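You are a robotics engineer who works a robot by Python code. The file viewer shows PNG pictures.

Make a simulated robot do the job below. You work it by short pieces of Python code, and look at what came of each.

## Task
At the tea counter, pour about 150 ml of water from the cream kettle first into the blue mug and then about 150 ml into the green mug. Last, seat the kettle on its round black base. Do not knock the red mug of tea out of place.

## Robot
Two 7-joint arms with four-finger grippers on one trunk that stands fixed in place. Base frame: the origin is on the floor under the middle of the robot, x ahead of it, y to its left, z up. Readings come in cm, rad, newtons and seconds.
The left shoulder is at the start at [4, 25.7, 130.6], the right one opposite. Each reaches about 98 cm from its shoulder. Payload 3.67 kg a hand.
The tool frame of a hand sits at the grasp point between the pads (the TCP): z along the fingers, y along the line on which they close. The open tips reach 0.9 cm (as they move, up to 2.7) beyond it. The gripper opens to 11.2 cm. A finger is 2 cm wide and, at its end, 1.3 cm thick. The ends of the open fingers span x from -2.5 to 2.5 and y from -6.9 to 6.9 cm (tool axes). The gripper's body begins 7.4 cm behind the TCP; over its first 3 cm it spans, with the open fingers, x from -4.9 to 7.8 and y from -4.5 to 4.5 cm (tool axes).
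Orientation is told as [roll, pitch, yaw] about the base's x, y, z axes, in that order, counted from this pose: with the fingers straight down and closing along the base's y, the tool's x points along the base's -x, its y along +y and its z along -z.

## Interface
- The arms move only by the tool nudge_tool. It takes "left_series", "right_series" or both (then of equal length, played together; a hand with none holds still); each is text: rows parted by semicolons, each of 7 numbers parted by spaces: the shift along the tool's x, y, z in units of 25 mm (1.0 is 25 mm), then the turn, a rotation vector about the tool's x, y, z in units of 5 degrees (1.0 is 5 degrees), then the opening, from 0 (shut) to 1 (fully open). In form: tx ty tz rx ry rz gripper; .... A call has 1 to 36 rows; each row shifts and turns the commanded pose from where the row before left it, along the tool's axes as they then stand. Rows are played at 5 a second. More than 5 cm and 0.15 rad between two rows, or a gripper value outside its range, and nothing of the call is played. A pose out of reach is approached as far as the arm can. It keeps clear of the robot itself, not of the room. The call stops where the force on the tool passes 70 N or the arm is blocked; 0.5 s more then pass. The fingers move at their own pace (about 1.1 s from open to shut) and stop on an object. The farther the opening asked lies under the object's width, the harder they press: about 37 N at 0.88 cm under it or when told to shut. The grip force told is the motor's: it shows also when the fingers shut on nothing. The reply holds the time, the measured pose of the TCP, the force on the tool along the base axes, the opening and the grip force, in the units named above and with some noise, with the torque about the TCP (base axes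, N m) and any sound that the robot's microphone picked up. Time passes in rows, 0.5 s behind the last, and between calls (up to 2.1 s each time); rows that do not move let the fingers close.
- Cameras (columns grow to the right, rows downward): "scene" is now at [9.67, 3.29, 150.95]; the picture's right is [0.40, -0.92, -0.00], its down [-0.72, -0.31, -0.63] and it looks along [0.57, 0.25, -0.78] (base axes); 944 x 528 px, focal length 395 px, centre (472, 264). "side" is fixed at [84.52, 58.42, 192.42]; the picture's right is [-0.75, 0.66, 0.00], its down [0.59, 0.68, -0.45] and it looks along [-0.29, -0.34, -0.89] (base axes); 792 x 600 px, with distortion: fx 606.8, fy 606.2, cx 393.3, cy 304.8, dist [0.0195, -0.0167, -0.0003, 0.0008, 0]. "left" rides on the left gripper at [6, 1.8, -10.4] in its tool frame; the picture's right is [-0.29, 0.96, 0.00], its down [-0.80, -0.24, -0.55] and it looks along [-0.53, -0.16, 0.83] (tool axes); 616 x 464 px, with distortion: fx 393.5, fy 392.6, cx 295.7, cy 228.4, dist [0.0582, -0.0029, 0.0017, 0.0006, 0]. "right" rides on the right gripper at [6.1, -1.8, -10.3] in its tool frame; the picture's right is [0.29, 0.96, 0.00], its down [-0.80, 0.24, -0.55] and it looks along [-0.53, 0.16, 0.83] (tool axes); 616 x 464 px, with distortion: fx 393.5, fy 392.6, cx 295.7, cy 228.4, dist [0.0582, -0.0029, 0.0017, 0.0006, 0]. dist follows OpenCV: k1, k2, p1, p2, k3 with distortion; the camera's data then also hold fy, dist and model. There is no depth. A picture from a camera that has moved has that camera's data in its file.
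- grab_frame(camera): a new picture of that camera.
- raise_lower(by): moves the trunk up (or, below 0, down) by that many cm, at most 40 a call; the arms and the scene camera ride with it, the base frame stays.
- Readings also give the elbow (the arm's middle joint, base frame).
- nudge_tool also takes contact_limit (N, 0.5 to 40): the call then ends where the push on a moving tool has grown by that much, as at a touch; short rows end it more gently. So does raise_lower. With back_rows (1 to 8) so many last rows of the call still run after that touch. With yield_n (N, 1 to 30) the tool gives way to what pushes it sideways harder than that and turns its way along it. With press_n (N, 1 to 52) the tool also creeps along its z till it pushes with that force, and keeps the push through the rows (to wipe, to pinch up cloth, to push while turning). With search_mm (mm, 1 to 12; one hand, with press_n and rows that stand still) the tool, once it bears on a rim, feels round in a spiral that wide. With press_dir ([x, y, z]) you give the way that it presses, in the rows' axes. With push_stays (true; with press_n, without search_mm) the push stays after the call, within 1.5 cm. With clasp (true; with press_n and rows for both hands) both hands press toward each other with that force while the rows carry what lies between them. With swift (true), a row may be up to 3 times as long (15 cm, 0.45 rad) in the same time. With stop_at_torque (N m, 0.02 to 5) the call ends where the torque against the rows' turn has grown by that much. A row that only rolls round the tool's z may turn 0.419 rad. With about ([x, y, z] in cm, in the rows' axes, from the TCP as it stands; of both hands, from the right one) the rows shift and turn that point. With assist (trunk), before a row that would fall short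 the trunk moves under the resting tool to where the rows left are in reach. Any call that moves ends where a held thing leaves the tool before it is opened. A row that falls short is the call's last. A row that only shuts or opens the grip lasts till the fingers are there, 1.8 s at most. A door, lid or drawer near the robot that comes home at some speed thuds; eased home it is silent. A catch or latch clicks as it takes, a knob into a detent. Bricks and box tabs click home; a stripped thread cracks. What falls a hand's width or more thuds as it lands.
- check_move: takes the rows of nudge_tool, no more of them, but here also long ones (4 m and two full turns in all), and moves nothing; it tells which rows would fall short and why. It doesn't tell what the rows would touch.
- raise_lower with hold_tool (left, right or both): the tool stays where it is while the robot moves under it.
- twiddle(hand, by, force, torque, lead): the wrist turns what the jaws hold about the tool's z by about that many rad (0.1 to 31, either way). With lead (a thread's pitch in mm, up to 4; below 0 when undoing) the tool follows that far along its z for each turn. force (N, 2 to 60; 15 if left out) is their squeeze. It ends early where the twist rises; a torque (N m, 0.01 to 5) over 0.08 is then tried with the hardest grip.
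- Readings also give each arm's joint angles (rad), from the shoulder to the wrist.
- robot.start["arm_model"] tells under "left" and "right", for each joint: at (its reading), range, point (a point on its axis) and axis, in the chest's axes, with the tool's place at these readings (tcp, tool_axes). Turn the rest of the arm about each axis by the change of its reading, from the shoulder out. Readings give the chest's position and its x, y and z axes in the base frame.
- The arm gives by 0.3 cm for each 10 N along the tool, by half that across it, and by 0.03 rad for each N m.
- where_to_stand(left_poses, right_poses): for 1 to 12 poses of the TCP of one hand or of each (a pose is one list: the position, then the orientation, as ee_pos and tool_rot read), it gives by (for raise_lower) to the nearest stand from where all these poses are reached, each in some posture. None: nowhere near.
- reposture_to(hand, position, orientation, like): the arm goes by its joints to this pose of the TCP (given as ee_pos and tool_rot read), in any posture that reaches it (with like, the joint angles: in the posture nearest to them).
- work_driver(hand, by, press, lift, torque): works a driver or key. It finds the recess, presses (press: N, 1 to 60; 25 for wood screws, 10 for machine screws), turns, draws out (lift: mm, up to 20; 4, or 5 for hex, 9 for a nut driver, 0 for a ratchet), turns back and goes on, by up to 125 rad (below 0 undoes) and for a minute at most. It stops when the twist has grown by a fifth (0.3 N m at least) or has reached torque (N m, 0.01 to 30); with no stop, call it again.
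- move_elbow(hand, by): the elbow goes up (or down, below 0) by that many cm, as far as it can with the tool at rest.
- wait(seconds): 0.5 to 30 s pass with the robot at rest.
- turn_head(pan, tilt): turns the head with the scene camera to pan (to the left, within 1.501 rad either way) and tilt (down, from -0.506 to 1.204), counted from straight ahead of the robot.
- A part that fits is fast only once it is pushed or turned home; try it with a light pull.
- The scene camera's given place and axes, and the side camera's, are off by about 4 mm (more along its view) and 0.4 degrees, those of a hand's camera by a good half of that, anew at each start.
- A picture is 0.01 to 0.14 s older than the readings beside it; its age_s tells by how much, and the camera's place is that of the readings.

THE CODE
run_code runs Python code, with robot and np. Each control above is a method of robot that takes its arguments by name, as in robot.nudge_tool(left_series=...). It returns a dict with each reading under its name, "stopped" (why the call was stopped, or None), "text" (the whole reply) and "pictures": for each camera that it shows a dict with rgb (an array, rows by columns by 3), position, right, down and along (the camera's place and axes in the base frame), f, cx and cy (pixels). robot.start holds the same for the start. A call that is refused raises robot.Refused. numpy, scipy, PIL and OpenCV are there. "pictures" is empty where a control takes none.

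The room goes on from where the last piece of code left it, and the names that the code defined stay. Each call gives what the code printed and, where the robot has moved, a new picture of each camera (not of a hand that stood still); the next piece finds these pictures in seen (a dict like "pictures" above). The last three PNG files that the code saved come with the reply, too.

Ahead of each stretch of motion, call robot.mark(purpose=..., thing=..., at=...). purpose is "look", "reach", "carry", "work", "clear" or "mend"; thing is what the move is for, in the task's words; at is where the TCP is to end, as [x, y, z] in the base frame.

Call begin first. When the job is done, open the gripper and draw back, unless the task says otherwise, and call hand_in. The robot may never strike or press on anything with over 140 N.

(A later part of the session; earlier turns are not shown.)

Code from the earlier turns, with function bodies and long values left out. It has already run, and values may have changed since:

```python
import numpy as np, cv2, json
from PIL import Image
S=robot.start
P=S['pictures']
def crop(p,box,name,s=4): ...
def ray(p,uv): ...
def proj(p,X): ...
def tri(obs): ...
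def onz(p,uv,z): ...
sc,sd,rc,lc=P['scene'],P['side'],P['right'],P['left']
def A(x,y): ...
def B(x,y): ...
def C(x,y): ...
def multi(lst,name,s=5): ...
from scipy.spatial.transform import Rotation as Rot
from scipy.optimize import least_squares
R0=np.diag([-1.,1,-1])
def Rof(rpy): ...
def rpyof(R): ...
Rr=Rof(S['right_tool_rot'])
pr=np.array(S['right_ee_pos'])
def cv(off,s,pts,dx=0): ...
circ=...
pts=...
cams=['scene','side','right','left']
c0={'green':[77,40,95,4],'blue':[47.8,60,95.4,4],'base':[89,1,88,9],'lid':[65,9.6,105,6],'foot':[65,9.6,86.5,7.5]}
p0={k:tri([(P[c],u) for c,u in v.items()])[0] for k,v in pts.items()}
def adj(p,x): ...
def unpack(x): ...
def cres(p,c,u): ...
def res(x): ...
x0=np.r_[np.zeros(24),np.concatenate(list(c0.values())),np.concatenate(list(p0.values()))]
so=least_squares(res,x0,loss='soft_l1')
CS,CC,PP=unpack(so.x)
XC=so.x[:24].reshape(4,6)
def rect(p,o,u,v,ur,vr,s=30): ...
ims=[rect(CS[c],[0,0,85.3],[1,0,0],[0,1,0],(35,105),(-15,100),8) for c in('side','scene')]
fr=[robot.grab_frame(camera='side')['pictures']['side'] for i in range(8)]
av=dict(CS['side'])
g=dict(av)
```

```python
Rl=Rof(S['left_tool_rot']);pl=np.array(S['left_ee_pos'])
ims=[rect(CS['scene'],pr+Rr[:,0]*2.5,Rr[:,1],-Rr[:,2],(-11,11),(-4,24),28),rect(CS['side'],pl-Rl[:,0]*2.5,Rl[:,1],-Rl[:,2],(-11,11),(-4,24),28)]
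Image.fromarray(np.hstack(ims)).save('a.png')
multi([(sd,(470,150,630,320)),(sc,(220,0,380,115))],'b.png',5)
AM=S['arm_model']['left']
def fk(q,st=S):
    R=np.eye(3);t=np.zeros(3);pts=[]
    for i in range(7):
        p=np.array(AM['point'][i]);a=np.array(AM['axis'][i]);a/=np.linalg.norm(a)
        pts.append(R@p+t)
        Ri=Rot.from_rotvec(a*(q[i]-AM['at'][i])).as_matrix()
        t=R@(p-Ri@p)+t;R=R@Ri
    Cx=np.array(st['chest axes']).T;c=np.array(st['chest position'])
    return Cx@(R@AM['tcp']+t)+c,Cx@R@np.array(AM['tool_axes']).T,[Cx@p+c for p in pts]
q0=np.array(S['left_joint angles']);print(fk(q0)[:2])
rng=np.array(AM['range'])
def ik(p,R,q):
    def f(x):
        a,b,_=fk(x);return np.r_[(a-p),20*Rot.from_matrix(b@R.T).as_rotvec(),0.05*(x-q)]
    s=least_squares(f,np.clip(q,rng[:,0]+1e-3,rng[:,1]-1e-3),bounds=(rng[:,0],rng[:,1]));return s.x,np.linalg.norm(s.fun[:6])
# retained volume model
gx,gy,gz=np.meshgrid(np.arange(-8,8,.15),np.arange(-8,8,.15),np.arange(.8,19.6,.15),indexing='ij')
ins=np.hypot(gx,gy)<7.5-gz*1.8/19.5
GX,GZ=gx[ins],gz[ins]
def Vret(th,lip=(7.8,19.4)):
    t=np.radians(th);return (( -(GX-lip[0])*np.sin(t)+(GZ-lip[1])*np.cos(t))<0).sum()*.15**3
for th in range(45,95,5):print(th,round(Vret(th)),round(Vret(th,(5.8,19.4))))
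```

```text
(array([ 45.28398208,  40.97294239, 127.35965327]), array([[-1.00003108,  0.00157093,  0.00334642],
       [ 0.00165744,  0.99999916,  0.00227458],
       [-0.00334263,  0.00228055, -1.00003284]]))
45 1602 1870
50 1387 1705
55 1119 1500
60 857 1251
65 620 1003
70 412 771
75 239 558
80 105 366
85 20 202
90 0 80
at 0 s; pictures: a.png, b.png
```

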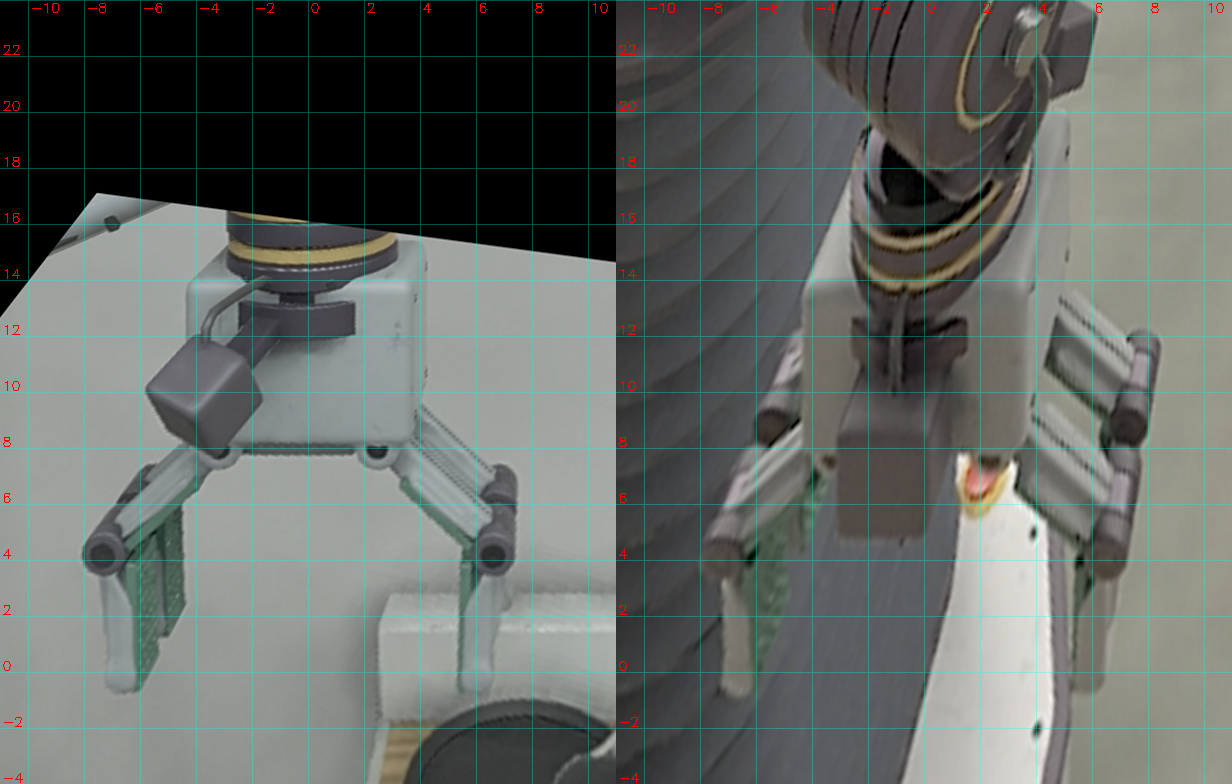

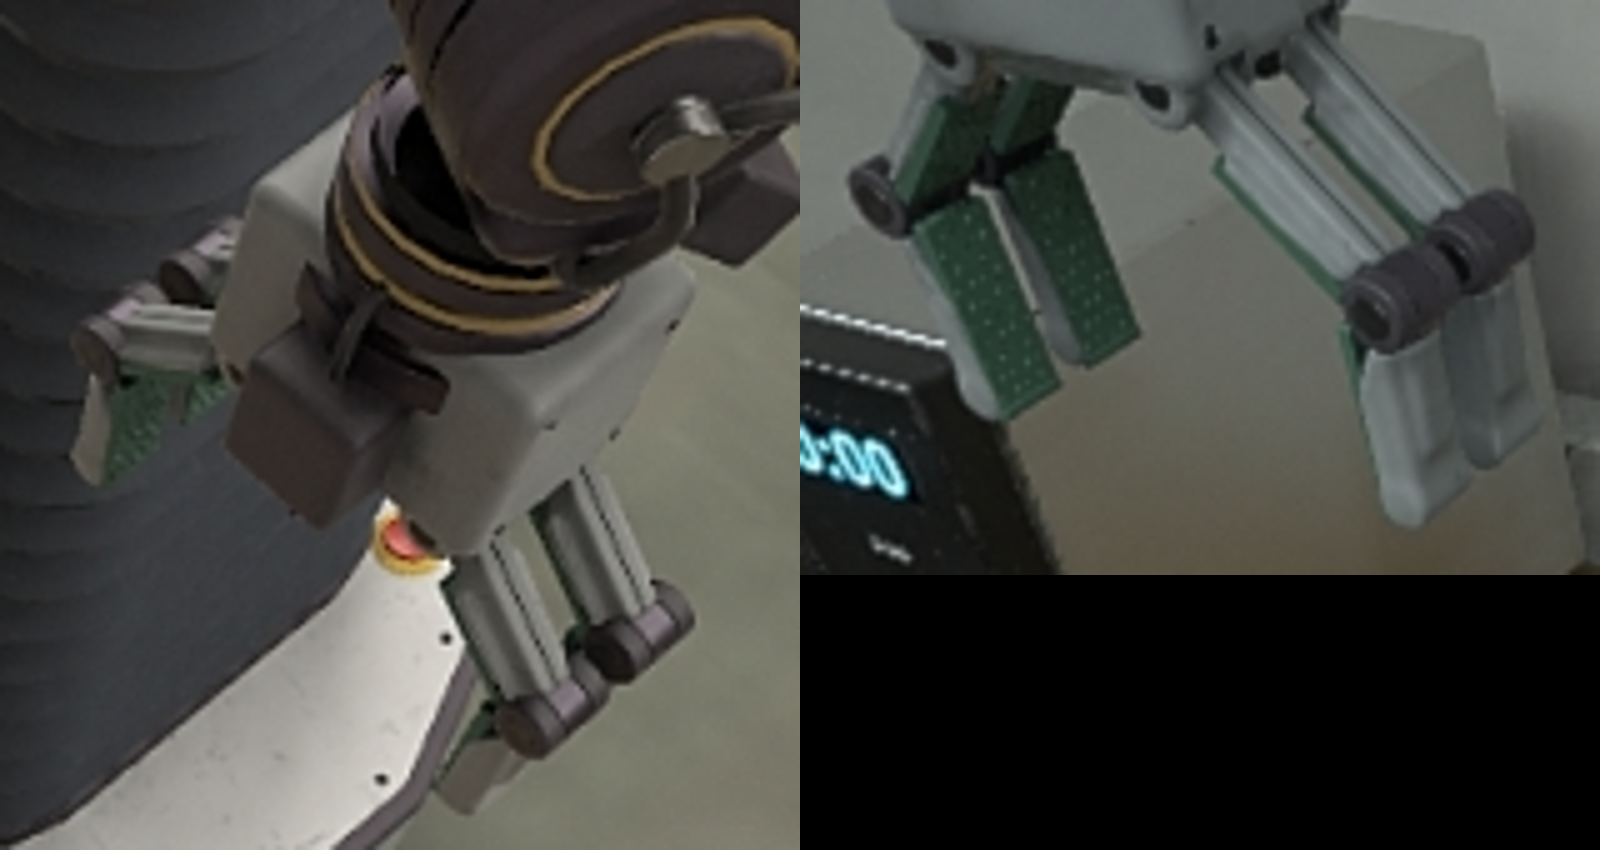

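```python
from scipy.spatial.transform import Slerp
def Rz(d):return Rot.from_euler('z',d,degrees=True).as_matrix()
def Ry(d):return Rot.from_euler('y',d,degrees=True).as_matrix()
def Rx(d):return Rot.from_euler('x',d,degrees=True).as_matrix()
def T(p,R):M=np.eye(4);M[:3,:3]=R;M[:3,3]=p;return M
inv=np.linalg.inv
def rows(T0,Ts,g):
    out=[];gs=g if hasattr(g,'__len__') else [g]*len(Ts)
    for Tn,gg in zip(Ts,gs):
        D=inv(T0)@Tn;v=np.r_[D[:3,3]/2.5,np.degrees(Rot.from_matrix(D[:3,:3]).as_rotvec())/5,gg]
        out.append(' '.join(f'{a:.5f}' for a in v));T0=Tn
    return '; '.join(out)
def meas(r):return T(r['left_ee_pos'],Rof(r['left_tool_rot']))
K0=T([65.5,9.38,85.3],Rz(1.1))
pit=np.radians(28)
z=np.array([0,-np.cos(pit),-np.sin(pit)]);x=np.array([0,-np.sin(pit),np.cos(pit)])
Rg=Rz(1.1)@Ry(2.7)@np.c_[x,np.cross(z,x),z]
Tg=T([52.97,9.15,96.8],Rg);G=inv(K0)@Tg
LIP=(inv(K0)@np.r_[PP['spout'],1])[:3];print(LIP,rpyof(Rg))
def Klip(p,h,t):R=Rz(h)@Ry(t);return T(np.array(p)-R@LIP,R)
Tc=meas(S)
def seq(hb,hg,hf):
    return [Tg@T([0,0,-9],np.eye(3)),Tg,T([0,0,14],np.eye(3))@Tg,Klip([49,57,116],hb,20)@G,Klip([47.8,59,100],hb,60)@G,Klip([47.8,59,98],hb,85)@G,Klip([47.8,57,110],hb,45)@G,
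     Klip([77,38,110],hg,45)@G,Klip([77,39,98],hg,70)@G,Klip([77,39,98],hg,92)@G,Klip([77,38,112],hg,35)@G,T([88,4,97],Rz(hf))@G,T([90.4,2.1,86.5],Rz(hf))@G,T([90.4,2.1,86.5],Rz(hf))@G@T([0,0,-12],np.eye(3))]
for hb,hg,hf in [(90,70,28),(105,80,28)]:
    Ts=seq(hb,hg,hf);q=q0.copy();Tp=Tc
    for Tn in Ts:
        sl=Slerp([0,1],Rot.from_matrix([Tp[:3,:3],Tn[:3,:3]]))
        for s in np.linspace(0,1,7)[1:]:q,e=ik(Tp[:3,3]*(1-s)+Tn[:3,3]*s,sl(s).as_matrix(),q)
        Tp=Tn;f=fk(q)[2];print(Tn[:3,3].round(0),q.round(2),round(e,2),f[3].round(0),f[5].round(0))
    print(robot.check_move(left_series=rows(Tc,Ts,.4))['text'])
```

```text
[ 7.96862305  0.04539841 19.34429141] [0.10011499 1.08002038 1.67835859]
[ 53.  17. 101.] [-1.15  2.1   0.68  1.85  2.86 -0.68  1.47] 3.6 [ 23.  55. 136.] [ 51.  35. 116.]
[53.  9. 97.] [-1.15  2.33  0.65  1.91  2.86 -0.42  1.59] 6.29 [ 28.  50. 139.] [ 50.  26. 115.]
[ 53.   9. 111.] [-1.15  2.17  0.88  1.9   2.86 -0.66  1.67] 1.42 [ 25.  53. 138.] [ 52.  28. 123.]
[ 49.  35. 116.] [-1.15  1.05  0.93  2.35  1.84 -0.25  3.  ] 7.12 [ -9.  57. 123.] [ 30.  47. 120.]
[ 48.  42. 114.] [-1.15  0.98  0.91  2.26  2.44 -0.28  3.  ] 1.07 [-11.  56. 122.] [ 28.  52. 117.]
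[ 48.  49. 118.] [-1.08  0.94  0.95  2.08  2.86 -0.51  3.  ] 0.64 [-12.  56. 120.] [ 28.  60. 118.]
[ 48.  37. 119.] [-1.15  1.    0.97  2.36  2.26 -0.24  3.  ] 4.66 [-10.  57. 122.] [ 29.  48. 121.]
[ 70.  19. 119.] [-1.13  2.09  0.93  1.82  2.77 -0.04  2.98] 0.0 [ 23.  55. 137.] [ 54.  33. 126.]
[ 72.  25. 115.] [-1.15  1.99  0.91  1.77  2.86 -0.17  3.  ] 6.7 [ 20.  57. 136.] [ 54.  40. 124.]
[ 75.  32. 119.] [-1.15  1.87  0.98  1.7   2.86 -0.34  3.  ] 13.08 [ 16.  58. 134.] [ 54.  47. 127.]
[ 70.  18. 117.] [-0.99  2.2   0.73  1.86  2.86  0.07  2.83] 0.0 [ 24.  53. 141.] [ 54.  31. 126.]
[ 77.  -2. 108.] [-1.15  2.57  0.85  1.62  2.86 -0.12  2.13] 9.35 [ 33.  43. 141.] [ 60.  18. 124.]
[79. -4. 98.] [-1.15  2.57  0.75  1.68  2.86 -0.03  2.11] 17.11 [ 33.  43. 141.] [ 58.  19. 120.]
[ 75.   6. 104.] [-1.15  2.57  0.74  1.6   2.86 -0.14  2.11] 7.27 [ 33.  43. 141.] [ 60.  21. 121.]
left hand would fall short: row 1, 2, 3, 4, 5, 6, 7, 8, 9, 10, 11, 12, 13, 14 (row 1: joint 1, 5 at its end (1 is at the shoulder); short by 4.8 cm and 0.244 rad; another posture of the arm reaches the last pose; with assist the robot looks for a place from which the rows are in reach)
[ 53.  17. 101.] [-1.15  2.1   0.68  1.85  2.86 -0.68  1.47] 3.6 [ 23.  55. 136.] [ 51.  35. 116.]
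[53.  9. 97.] [-1.15  2.33  0.65  1.91  2.86 -0.42  1.59] 6.29 [ 28.  50. 139.] [ 50.  26. 115.]
[ 53.   9. 111.] [-1.15  2.17  0.88  1.9   2.86 -0.66  1.67] 1.42 [ 25.  53. 138.] [ 52.  28. 123.]
[ 55.  36. 116.] [-0.2   2.38 -0.29  2.42  2.86  0.71  3.  ] 2.36 [ 12.  51. 154.] [ 34.  37. 124.]
[ 52.  43. 114.] [ 1.49  1.91 -1.86  2.32  2.68  0.26  3.  ] 0.0 [ -5.  60. 130.] [ 31.  46. 119.]
[ 50.  50. 118.] [ 2.07  2.2  -2.24  2.19  2.86 -0.13  3.  ] 0.23 [-11.  56. 120.] [ 29.  55. 118.]
[ 53.  38. 119.] [ 0.36  2.03 -0.7   2.44  2.86  0.5   3.  ] 0.79 [  1.  58. 144.] [ 32.  41. 125.]
[ 74.  18. 119.] [-1.1   2.22  0.85  1.79  2.86  0.17  3.  ] 0.75 [ 26.  52. 139.] [ 56.  30. 125.]
[ 75.  25. 115.] [-1.15  2.04  0.89  1.79  2.86  0.03  3.  ] 7.34 [ 21.  56. 136.] [ 54.  37. 123.]
[ 76.  32. 119.] [-1.15  1.87  0.97  1.76  2.86 -0.13  3.  ] 13.29 [ 16.  58. 134.] [ 53.  45. 126.]
[ 73.  17. 117.] [-0.97  2.36  0.66  1.81  2.86  0.26  3.  ] 0.86 [ 27.  49. 143.] [ 55.  27. 125.]
[ 77.  -2. 108.] [-1.15  2.57  0.85  1.62  2.86 -0.12  2.13] 9.35 [ 33.  43. 141.] [ 60.  18. 124.]
[79. -4. 98.] [-1.15  2.57  0.75  1.68  2.86 -0.03  2.11] 17.11 [ 33.  43. 141.] [ 58.  19. 120.]
[ 75.   6. 104.] [-1.15  2.57  0.74  1.6   2.86 -0.14  2.11] 7.27 [ 33.  43. 141.] [ 60.  21. 121.]
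left hand would fall short: row 1, 2, 3, 4, 5, 7, 8, 9, 10, 11, 12, 13, 14 (row 1: joint 1, 5 at its end (1 is at the shoulder); short by 4.8 cm and 0.244 rad; another posture of the arm reaches the last pose; with assist the robot looks for a place from which the rows are in reach)
at 0 s; pictures: scene, side
```

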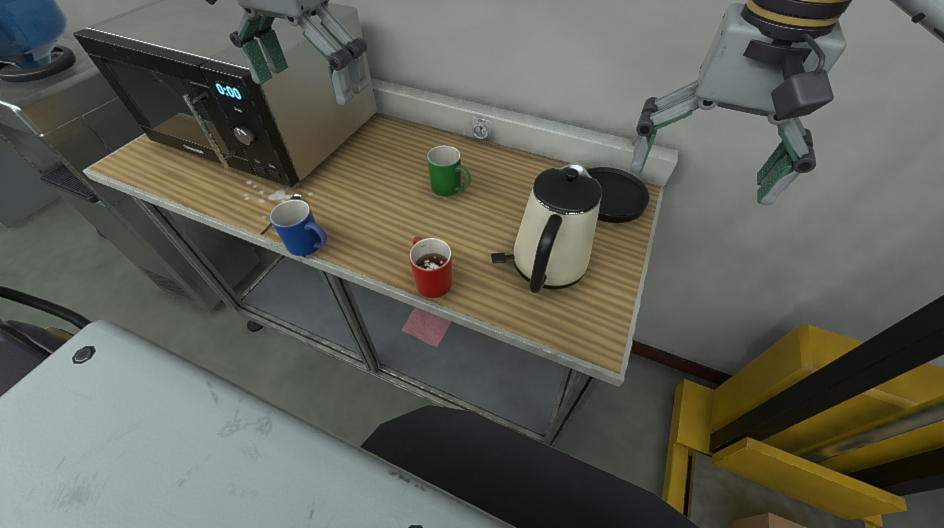

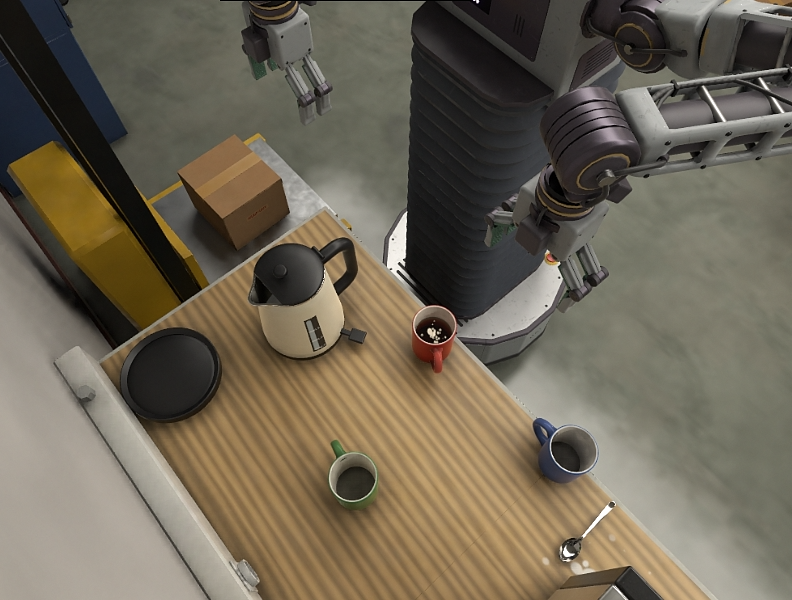

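```python
mid=rng.mean(1);half=(rng[:,1]-rng[:,0])/2
def ik2(p,R,q,w=.15):
    def f(x):
        a,b,_=fk(x);return np.r_[(a-p),20*Rot.from_matrix(b@R.T).as_rotvec(),0.1*(x-q),w*((x-mid)/half)**3]
    s=least_squares(f,np.clip(q,rng[:,0]+1e-3,rng[:,1]-1e-3),bounds=(rng[:,0],rng[:,1]),max_nfev=40);return s.x,np.linalg.norm(s.fun[:6])
def run(Ts,q,dz=0,n=3):
    Tp=Ts[0]
    for Tn in Ts:
        sl=Slerp([0,1],Rot.from_matrix([Tp[:3,:3],Tn[:3,:3]]))
        for s in np.linspace(0,1,n+1)[1:]:q,e=ik2(Tp[:3,3]*(1-s)+Tn[:3,3]*s-[0,0,dz],sl(s).as_matrix(),q)
        Tp=Tn;f=fk(q)[2];print(Tn[:3,3].round(0),q.round(2),round(e,2),(f[3]+[0,0,dz]).round(0),(f[5]+[0,0,dz]).round(0))
np.set_printoptions(suppress=True,linewidth=150)
Ts=seq(95,80,28)
for qs in ([1,.6,-1,1.6,0,.8,-1.6],[1,.6,-1,1.6,2.7,-.8,1.6]):
    run(Ts,np.array(qs));print()
```

```text
[ 53.  17. 101.] [ 0.93  1.12 -1.24  1.72 -0.76  0.96 -1.43] 0.0 [ 19.  56. 121.] [ 53.  37. 111.]
[53.  9. 97.] [ 0.85  0.95 -1.23  1.7  -0.92  0.85 -1.34] 0.0 [ 22.  52. 116.] [ 53.  29. 107.]
[ 53.   9. 111.] [ 1.01  1.03 -1.13  1.86 -0.93  0.93 -1.07] 0.0 [ 22.  54. 121.] [ 53.  29. 121.]
[ 51.  35. 116.] [ 1.45  1.81 -1.64  2.5  -2.7   0.64  1.61] 0.01 [ -1.  61. 131.] [ 31.  37. 125.]
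[ 49.  42. 114.] [ 1.46  2.   -1.84  2.3  -2.05 -0.09  1.39] 0.0 [ -8.  59. 131.] [ 29.  50. 119.]
[ 49.  49. 118.] [ 0.71  2.06 -1.3   2.12 -2.   -0.67  1.93] 0.0 [ -4.  58. 142.] [ 28.  58. 118.]
[ 50.  37. 119.] [ 0.37  2.2  -0.77  2.47 -0.84 -0.36  0.43] 0.01 [ -1.  55. 149.] [ 29.  43. 126.]
[ 74.  18. 119.] [-0.92  2.34  0.62  1.8  -0.56 -0.22  0.31] 0.0 [ 26.  49. 144.] [ 56.  29. 126.]
[ 75.  25. 115.] [-1.04  2.31  0.49  1.64 -1.5  -0.53  1.55] 0.0 [ 27.  50. 141.] [ 57.  38. 118.]
[ 76.  32. 119.] [-1.01  2.29  0.4   1.51 -1.65 -0.78  2.1 ] 0.0 [ 26.  51. 141.] [ 58.  46. 118.]
[ 73.  17. 117.] [-0.82  2.54  0.44  1.81 -0.49 -0.32  0.29] 0.0 [ 28.  44. 149.] [ 55.  27. 126.]
[ 77.  -2. 108.] [-1.15  2.57  0.81  1.61 -2.72 -0.16  1.43] 9.18 [ 33.  43. 141.] [ 60.  20. 123.]
[79. -4. 98.] [-1.15  2.57  0.71  1.67 -2.14 -0.12  0.83] 16.96 [ 33.  43. 141.] [ 58.  21. 119.]
[ 75.   6. 104.] [-1.15  2.57  0.65  1.58 -2.38 -0.28  1.07] 6.22 [ 33.  43. 141.] [ 60.  24. 118.]

[ 53.  17. 101.] [ 0.6   1.02 -0.81  1.72  2.15 -1.08  1.84] 0.0 [ 17.  54. 115.] [ 53.  37. 111.]
[53.  9. 97.] [ 0.51  0.8  -0.76  1.7   1.91 -1.05  1.94] 0.0 [ 19.  49. 109.] [ 53.  29. 107.]
[ 53.   9. 111.] [ 0.65  0.86 -0.67  1.86  1.93 -1.14  2.21] 0.0 [ 21.  51. 113.] [ 53.  29. 121.]
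[ 51.  35. 116.] [-0.02  2.34 -0.41  2.5   2.86  0.57  2.88] 0.01 [  7.  52. 154.] [ 31.  37. 125.]
[ 49.  42. 114.] [ 1.69  2.04 -2.01  2.31  2.71 -0.05  2.86] 0.0 [ -9.  58. 128.] [ 29.  50. 119.]
[ 49.  49. 118.] [ 2.06  2.21 -2.2   2.12  2.86 -0.39  3.  ] 0.51 [-12.  56. 120.] [ 28.  58. 118.]
[ 50.  37. 119.] [ 0.77  2.04 -1.06  2.47  2.86  0.22  2.86] 0.01 [ -4.  58. 141.] [ 29.  43. 126.]
[ 74.  18. 119.] [-1.1   2.22  0.85  1.79  2.86  0.17  3.  ] 0.75 [ 26.  52. 139.] [ 56.  30. 125.]
[ 75.  25. 115.] [-1.15  2.04  0.89  1.79  2.86  0.03  3.  ] 7.34 [ 21.  56. 136.] [ 54.  37. 123.]
[ 76.  32. 119.] [-1.15  1.87  0.97  1.76  2.86 -0.13  3.  ] 13.29 [ 16.  58. 134.] [ 53.  45. 126.]
[ 73.  17. 117.] [-0.97  2.36  0.66  1.81  2.86  0.26  3.  ] 0.86 [ 27.  49. 143.] [ 55.  27. 125.]
[ 77.  -2. 108.] [-1.15  2.57  0.85  1.62  2.86 -0.12  2.13] 9.35 [ 33.  43. 141.] [ 60.  18. 124.]
[79. -4. 98.] [-1.15  2.57  0.75  1.68  2.86 -0.03  2.11] 17.11 [ 33.  43. 141.] [ 58.  19. 120.]
[ 75.   6. 104.] [-1.15  2.57  0.74  1.6   2.86 -0.14  2.11] 7.27 [ 33.  43. 141.] [ 60.  21. 121.]
at 0 s; pictures: none, as the robot has not moved
```

```python
rng_full=rng.copy()
rng=rng_full.copy();rng[1,1]=1.3;rng[5,0]=0.1
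mid=rng.mean(1);half=(rng[:,1]-rng[:,0])/2
for hb,hg in[(85,80),(70,70),(55,55)]:
    print(hb,hg);run(seq(hb,hg,28),np.array([.9,1,-1.2,1.7,-.8,.9,-1.4]))
```

```text
85 80
[ 53.  17. 101.] [ 0.51  0.96 -0.68  1.72 -1.07  1.14 -1.27] 0.0 [ 17.  53. 113.] [ 53.  37. 111.]
[53.  9. 97.] [ 0.48  0.77 -0.71  1.7  -1.27  1.08 -1.2 ] 0.0 [ 18.  49. 108.] [ 53.  29. 107.]
[ 53.   9. 111.] [ 0.6   0.82 -0.6   1.86 -1.26  1.19 -0.92] 0.0 [ 21.  50. 111.] [ 53.  29. 121.]
[ 47.  35. 116.] [-0.36  0.52  0.56  2.51 -2.16  1.13  0.33] 0.58 [ -4.  45. 102.] [ 29.  41. 125.]
[ 46.  42. 114.] [-0.26  0.26  0.76  2.26 -1.66  1.25  0.35] 0.0 [-3. 37. 98.] [ 28.  53. 119.]
[ 47.  49. 118.] [-0.11  0.3   0.88  2.03 -1.43  1.33  0.6 ] 0.0 [ 3. 39. 98.] [ 28.  61. 118.]
[ 46.  37. 119.] [-0.24  0.35  0.69  2.46 -1.88  1.27  0.46] 0.0 [-1. 40. 99.] [ 27.  46. 126.]
[ 74.  18. 119.] [ 0.55  0.44 -0.24  1.8  -2.32  0.95  0.72] 0.0 [ 23.  40. 105.] [ 56.  29. 126.]
[ 75.  25. 115.] [ 0.43  0.55 -0.17  1.64 -1.78  0.69  0.63] 0.0 [ 20.  44. 105.] [ 57.  38. 118.]
[ 76.  32. 119.] [ 0.47  0.55 -0.04  1.51 -1.42  0.73  0.62] 0.0 [ 20.  44. 105.] [ 58.  46. 118.]
[ 73.  17. 117.] [ 0.67  0.68 -0.53  1.81 -2.37  0.83  0.9 ] 0.0 [ 24.  46. 110.] [ 55.  27. 126.]
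[ 77.  -2. 108.] [ 0.99  0.34 -0.85  1.18 -1.63  0.85 -0.68] 0.0 [ 33.  35. 114.] [ 68.  16. 119.]
[79. -4. 98.] [ 0.97  0.19 -0.91  0.84 -1.46  0.75 -1.01] 0.0 [ 34.  30. 113.] [ 71.  14. 108.]
[ 75.   6. 104.] [ 0.92  0.54 -0.94  1.28 -1.42  0.77 -0.82] 0.0 [ 30.  42. 113.] [ 66.  23. 114.]
70 70
[ 53.  17. 101.] [ 0.51  0.96 -0.68  1.72 -1.07  1.14 -1.27] 0.0 [ 17.  53. 113.] [ 53.  37. 111.]
[53.  9. 97.] [ 0.48  0.77 -0.71  1.7  -1.27  1.08 -1.2 ] 0.0 [ 18.  49. 108.] [ 53.  29. 107.]
[ 53.   9. 111.] [ 0.6   0.82 -0.6   1.86 -1.26  1.19 -0.92] 0.0 [ 21.  50. 111.] [ 53.  29. 121.]
[ 42.  36. 116.] [-0.43  0.41  0.78  2.5  -1.74  1.29 -0.05] 0.0 [ -7.  42. 101.] [ 25.  47. 125.]
[ 42.  43. 114.] [-0.27  0.34  0.86  2.15 -1.38  1.48  0.2 ] 0.0 [-3. 40. 99.] [ 27.  58. 119.]
[ 45.  50. 118.] [-0.16  0.48  0.87  1.87 -1.14  1.49  0.49] 0.0 [  1.  44. 101.] [ 30.  66. 118.]
[ 41.  38. 119.] [-0.28  0.38  0.86  2.38 -1.5   1.45  0.23] 0.0 [ -3.  41. 100.] [ 25.  52. 126.]
[ 70.  19. 119.] [ 0.49  0.47 -0.14  1.82 -2.06  1.04  0.5 ] 0.0 [ 22.  41. 104.] [ 54.  33. 126.]
[ 72.  25. 115.] [ 0.42  0.52 -0.07  1.6  -1.58  0.91  0.41] 0.0 [ 19.  43. 104.] [ 57.  41. 118.]
[ 75.  32. 119.] [ 0.52  0.54 -0.    1.4  -1.29  0.96  0.5 ] 0.0 [ 22.  44. 106.] [ 60.  49. 118.]
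[ 70.  18. 117.] [ 0.58  0.74 -0.43  1.86 -2.06  0.83  0.61] 0.0 [ 21.  48. 110.] [ 54.  31. 126.]
[ 77.  -2. 108.] [ 0.97  0.33 -0.83  1.18 -1.65  0.86 -0.68] 0.0 [ 33.  35. 113.] [ 68.  16. 119.]
[79. -4. 98.] [ 0.97  0.18 -0.89  0.84 -1.47  0.75 -1.01] 0.0 [ 34.  30. 113.] [ 71.  14. 108.]
[ 75.   6. 104.] [ 0.92  0.54 -0.93  1.28 -1.43  0.78 -0.81] 0.0 [ 30.  41. 113.] [ 66.  23. 114.]
55 55
[ 53.  17. 101.] [ 0.51  0.96 -0.68  1.72 -1.07  1.14 -1.27] 0.0 [ 17.  53. 113.] [ 53.  37. 111.]
[53.  9. 97.] [ 0.48  0.77 -0.71  1.7  -1.27  1.08 -1.2 ] 0.0 [ 18.  49. 108.] [ 53.  29. 107.]
[ 53.   9. 111.] [ 0.6   0.82 -0.6   1.86 -1.26  1.19 -0.92] 0.0 [ 21.  50. 111.] [ 53.  29. 121.]
[ 36.  39. 116.] [-0.45  0.42  0.95  2.39 -1.4   1.52 -0.32] 0.0 [ -8.  42. 102.] [ 23.  54. 125.]
[ 38.  45. 114.] [-0.4   0.55  0.88  1.99 -1.07  1.6   0.03] 0.0 [ -5.  46. 103.] [ 27.  64. 119.]
[ 42.  51. 118.] [-0.28  0.74  0.78  1.69 -0.81  1.59  0.31] 0.0 [ -1.  51. 107.] [ 32.  71. 118.]
[ 36.  41. 119.] [-0.4   0.52  0.96  2.24 -1.15  1.57  0.03] 0.0 [ -6.  45. 103.] [ 25.  58. 126.]
[ 66.  22. 119.] [ 0.46  0.58 -0.08  1.8  -1.66  1.17  0.22] 0.0 [ 20.  45. 106.] [ 54.  39. 126.]
[ 69.  27. 115.] [ 0.47  0.56 -0.03  1.48 -1.34  1.2   0.21] 0.0 [ 20.  44. 105.] [ 58.  47. 118.]
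[ 73.  33. 119.] [ 0.66  0.55 -0.03  1.18 -1.15  1.29  0.37] 0.0 [ 25.  44. 109.] [ 63.  53. 118.]
[ 65.  21. 117.] [ 0.45  0.76 -0.23  1.87 -1.66  1.    0.18] 0.0 [ 18.  49. 109.] [ 52.  37. 126.]
[ 77.  -2. 108.] [ 0.94  0.3  -0.77  1.18 -1.7   0.9  -0.69] 0.0 [ 33.  34. 113.] [ 68.  16. 119.]
[79. -4. 98.] [ 0.96  0.17 -0.86  0.84 -1.51  0.77 -1.01] 0.0 [ 34.  29. 112.] [ 71.  14. 108.]
[ 75.   6. 104.] [ 0.9   0.53 -0.91  1.28 -1.45  0.79 -0.81] 0.0 [ 30.  41. 113.] [ 66.  23. 114.]
at 0 s; pictures: none, as the robot has not moved
```

```python
for back in (10,15):
  Tpre=Tg@T([0,0,-back],np.eye(3))
  qp,e=ik2(Tpre[:3,3],Tpre[:3,:3],np.array([.5,1,-.7,1.7,-1.,1.1,-1.3]));print(qp.round(2),e)
  for s in np.linspace(0,1,11):
    p,R,f=fk(q0+(qp-q0)*s);d=Tpre[:3,3]-pl;d/=np.linalg.norm(d);v=p-pl
    print(p.round(0),R[:,2].round(2),f[3].round(0),f[5].round(0),np.linalg.norm(v-d*(v@d)).round(1))
print('mw top front',tri([(sc,(248,67)),(sd,(629,566))]), onz(CS['scene'],(291,186),85.3))
```

```text
[ 0.46  0.94 -0.6   1.72 -1.1   1.19 -1.26] 0.00020987373915256025
[ 45.  41. 127.] [ 0.  0. -1.] [  9.  57. 146.] [ 45.  41. 150.] 0.7
[ 53.  47. 126.] [ 0.36  0.06 -0.93] [  8.  59. 142.] [ 45.  45. 147.] 9.1
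[ 60.  52. 127.] [ 0.65  0.13 -0.75] [  7.  60. 139.] [ 45.  49. 143.] 17.0
[ 65.  55. 128.] [ 0.85  0.15 -0.5 ] [  7.  61. 135.] [ 46.  51. 139.] 22.3
[ 68.  54. 129.] [ 0.97  0.08 -0.25] [  7.  61. 131.] [ 46.  53. 135.] 24.9
[ 69.  51. 130.] [ 1.   -0.09 -0.03] [  8.  61. 127.] [ 47.  53. 130.] 25.1
[ 69.  45. 128.] [ 0.94 -0.33  0.09] [  9.  60. 124.] [ 48.  52. 126.] 23.3
[ 67.  37. 124.] [ 0.8 -0.6  0.1] [ 10.  59. 120.] [ 49.  50. 122.] 19.6
[ 63.  29. 118.] [ 0.57 -0.82 -0.01] [ 12.  57. 117.] [ 51.  47. 118.] 14.3
[ 58.  22. 110.] [ 0.29 -0.93 -0.22] [ 14.  55. 114.] [ 52.  43. 115.] 7.5
[ 53.  18. 101.] [-0.01 -0.88 -0.47] [ 16.  53. 112.] [ 53.  38. 112.] 0.0
[ 0.41  0.98 -0.47  1.71 -1.07  1.29 -1.27] 0.0002929595934413025
[ 45.  41. 127.] [ 0.  0. -1.] [  9.  57. 146.] [ 45.  41. 150.] 0.7
[ 54.  46. 127.] [ 0.37  0.06 -0.93] [  8.  59. 142.] [ 45.  45. 147.] 9.2
[ 60.  51. 128.] [ 0.67  0.12 -0.73] [  7.  60. 139.] [ 45.  49. 144.] 17.2
[ 65.  54. 130.] [ 0.87  0.13 -0.47] [  7.  61. 135.] [ 46.  51. 141.] 22.6
[ 68.  54. 132.] [ 0.98  0.06 -0.19] [  7.  61. 132.] [ 46.  53. 137.] 25.1
[ 69.  51. 133.] [ 0.99 -0.11  0.03] [  8.  61. 128.] [ 47.  54. 132.] 25.2
[ 68.  45. 132.] [ 0.92 -0.36  0.15] [  8.  60. 125.] [ 48.  53. 128.] 23.2
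[ 66.  38. 127.] [ 0.77 -0.62  0.14] [ 10.  59. 121.] [ 49.  52. 124.] 19.5
[ 63.  31. 121.] [ 0.55 -0.83  0.01] [ 11.  58. 118.] [ 50.  49. 120.] 14.2
[ 58.  25. 112.] [ 0.28 -0.94 -0.21] [ 13.  56. 115.] [ 52.  46. 117.] 7.5
[ 53.  22. 104.] [-0.01 -0.88 -0.47] [ 15.  54. 113.] [ 53.  42. 114.] 0.0
mw top front (array([ 61.57,  72.48, 116.32]), [[-2.9, -0.5], [-4.5, -0.3]]) [61.62058542 75.1122814  85.3       ]
at 0 s; pictures: none, as the robot has not moved
```

```python
robot.mark(purpose='reach',thing='cream kettle',at=Tg[:3,3].tolist())
try:
    r=robot.reposture_to(hand='left',position=Tpre[:3,3].tolist(),orientation=rpyof(Tpre[:3,:3]).tolist(),like=[.55,1.02,-.68,1.71,-.97,1.2,-1.32]);print(r['text'])
except robot.Refused as e:print('refused',e)
```

```text
t: 8.0
left_ee_pos: [53.14, 22.34, 103.77]
left_tool_rot: [0.106, 1.077, 1.688]
left_wrist_force: [-0.4, -0.3, 1.1]
left_torque: [-0.01, -0.03, 0.02]
left_opening: 11.18
left_grasp_force: 0.0
left_joint angles: [0.511, 1.086, -0.641, 1.733, -0.955, 1.192, -1.307]
left_elbow: [15.17, 55.6, 115.9]
right_ee_pos: [50.51, -5.02, 124.75]
right_tool_rot: [-0.003, 0.002, 0.001]
right_wrist_force: [0.9, -1.0, -0.6]
right_torque: [0.0, 0.0, 0.01]
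right_opening: 11.19
right_grasp_force: 0.0
right_joint angles: [1.59, 0.497, -1.194, 1.759, -1.48, 1.946, -1.859]
right_elbow: [36.16, -39.81, 132.16]
trunk travel left (down, up): [-42.6, 8.8]
chest position: [0.54, 0.17, 130.57]
chest axes: [[1.0, 0.0, -0.0044], [0.0, 1.0, -0.0013], [0.0044, 0.0013, 1.0]]
head pan, tilt: [0.412, 0.89]
at 8 s; pictures: scene, left, side
```

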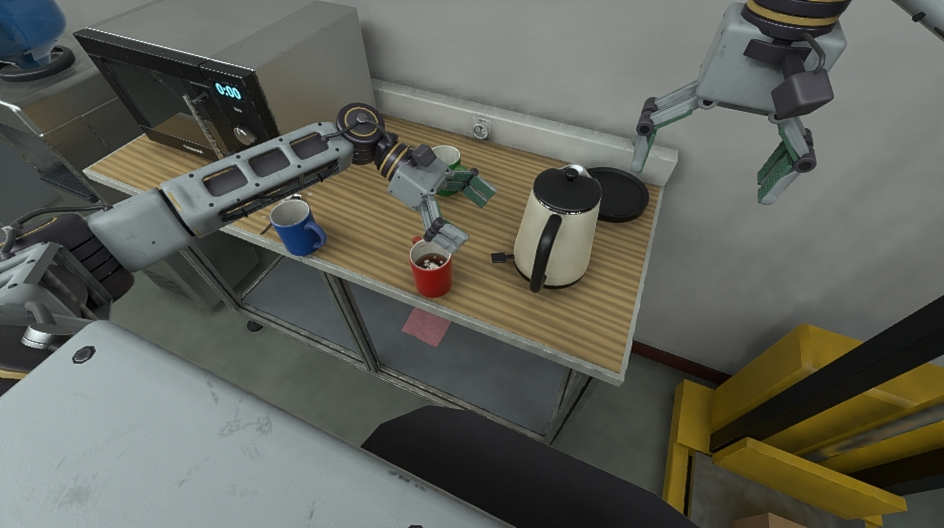

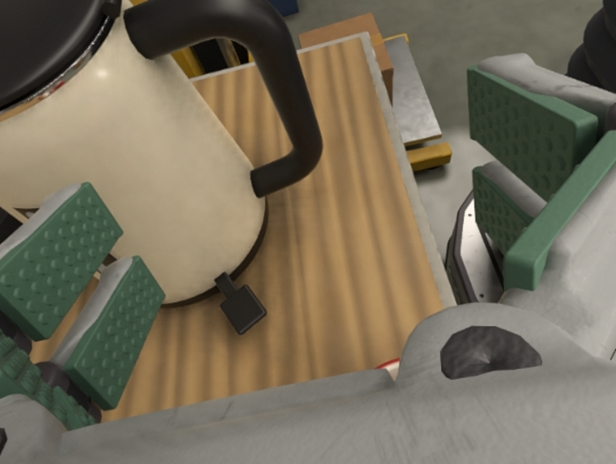

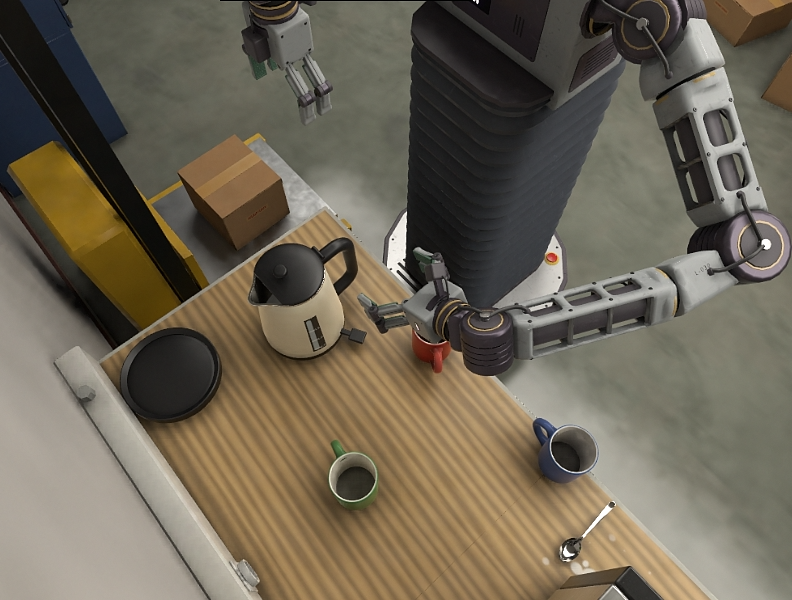

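```python
L1=seen['left']
Image.fromarray(rect(L1,[0,9.15,0],[1,0,0],[0,0,1],(48,64),(85,108),40)).save('a.png')
w0=robot.wait(seconds=3);print(w0['text'])
print(Tpre[:3,3],rpyof(Tpre[:3,:3]))
print(robot.check_move(left_series=rows(Tpre,seq(70,70,28),.4))['text'])
```

```text
t: 11.0
left_ee_pos: [53.14, 22.33, 103.77]
left_tool_rot: [0.106, 1.077, 1.688]
left_wrist_force: [-0.5, 0.2, -0.4]
left_mean force: [-0.13, -0.04, 0.05]
left_torque: [-0.02, 0.0, 0.0]
left_opening: 11.18
left_grasp_force: 0.0
left_joint angles: [0.513, 1.086, -0.642, 1.733, -0.955, 1.192, -1.309]
left_elbow: [14.88, 55.87, 115.81]
right_ee_pos: [50.52, -5.02, 124.75]
right_tool_rot: [-0.003, 0.002, 0.001]
right_wrist_force: [-0.1, -0.2, 0.2]
right_mean force: [0.02, -0.03, 0.15]
right_torque: [0.01, 0.02, -0.03]
right_opening: 11.19
right_grasp_force: 0.1
right_joint angles: [1.59, 0.497, -1.194, 1.759, -1.48, 1.946, -1.859]
right_elbow: [36.16, -39.81, 132.16]
trunk travel left (down, up): [-42.6, 8.8]
chest position: [0.55, 0.17, 130.57]
chest axes: [[1.0, 0.0, -0.0045], [0.0, 1.0, -0.0013], [0.0045, 0.0013, 1.0]]
head pan, tilt: [0.412, 0.89]
[ 53.04741092  22.39814146 103.83425586] [0.10011499 1.08002038 1.67835859]
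every row is in reach
at 11 s; pictures: scene, side, a.png
```

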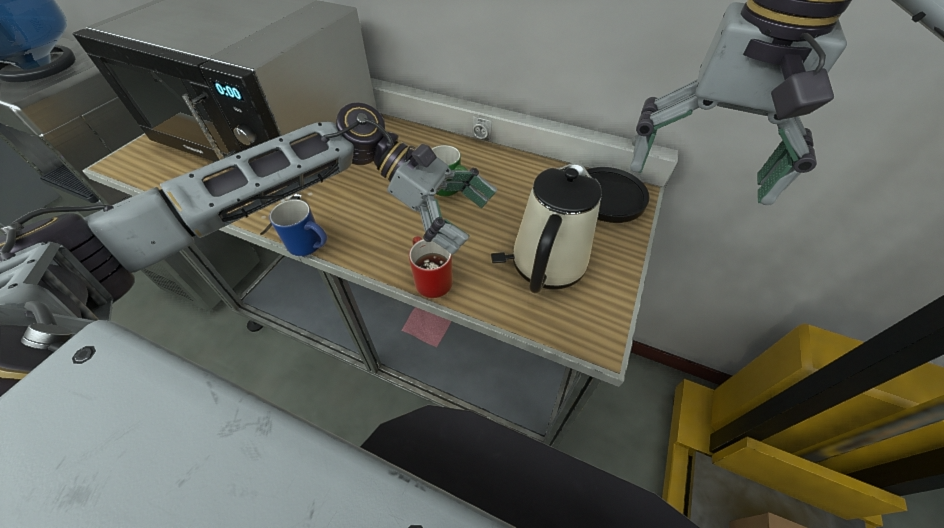

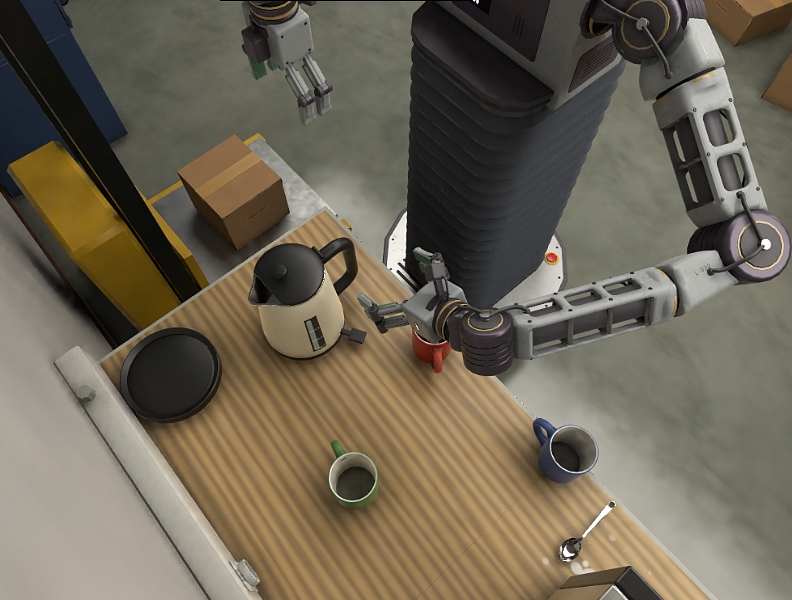

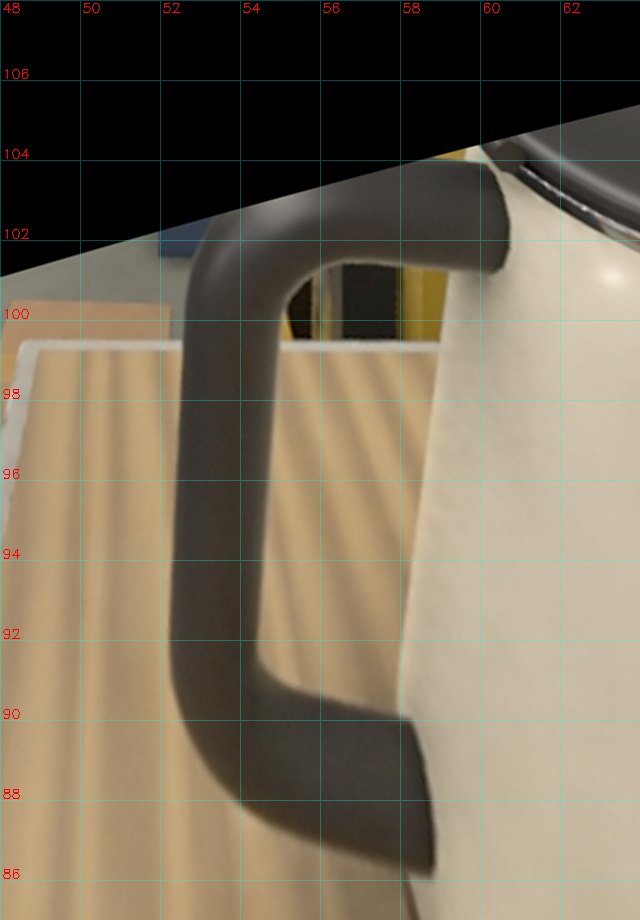

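```python
Tm=meas(r)
def draw(p,Xs,box,s=4,col=(255,0,0),gam=1):
    im=Image.fromarray((255*(p['rgb']/255.)**gam).astype(np.uint8)).crop(box); im=np.array(im.resize((im.width*s,im.height*s),Image.BICUBIC))
    for u in proj(p,Xs):
        if np.all(np.abs(u)<5000):cv2.circle(im,(int(round((u[0]+.5-box[0])*s-.5)),int(round((u[1]+.5-box[1])*s-.5))),1,col,-1)
    return im
def tf(M,X):X=np.atleast_2d(X);return X@M[:3,:3].T+M[:3,3]
tips=np.array([[x,y,.9] for y in(5.59,-5.59) for x in(2.5,.5,-.5,-2.5)])
print(proj(L1,tf(Tm,tips)).round(1))
Image.fromarray(np.hstack([draw(L1,tf(Tm,tips),(60,160,290,350)),draw(L1,tf(Tm,tips),(440,50,540,240))])).save('a.png')
def cam(p,n):return adj(p,XC[cams.index(n)])
Image.fromarray(np.hstack([draw(cam(seen['scene'],'scene'),tf(Tm,tips),(420,165,510,260),8),draw(cam(seen['side'],'side'),tf(Tm,tips),(350,240,450,335),8)])).save('b.png')
print(proj(L1,PP['lever']))
```

```text
[[467.6  72. ]
 [470.9 139.9]
 [472.5 169.2]
 [475.5 220.9]
 [104.7 178.9]
 [136.9 229.1]
 [151.  251.3]
 [176.  291.1]]
[[248.62845456 301.44367429]]
at 11 s; pictures: a.png, b.png
```

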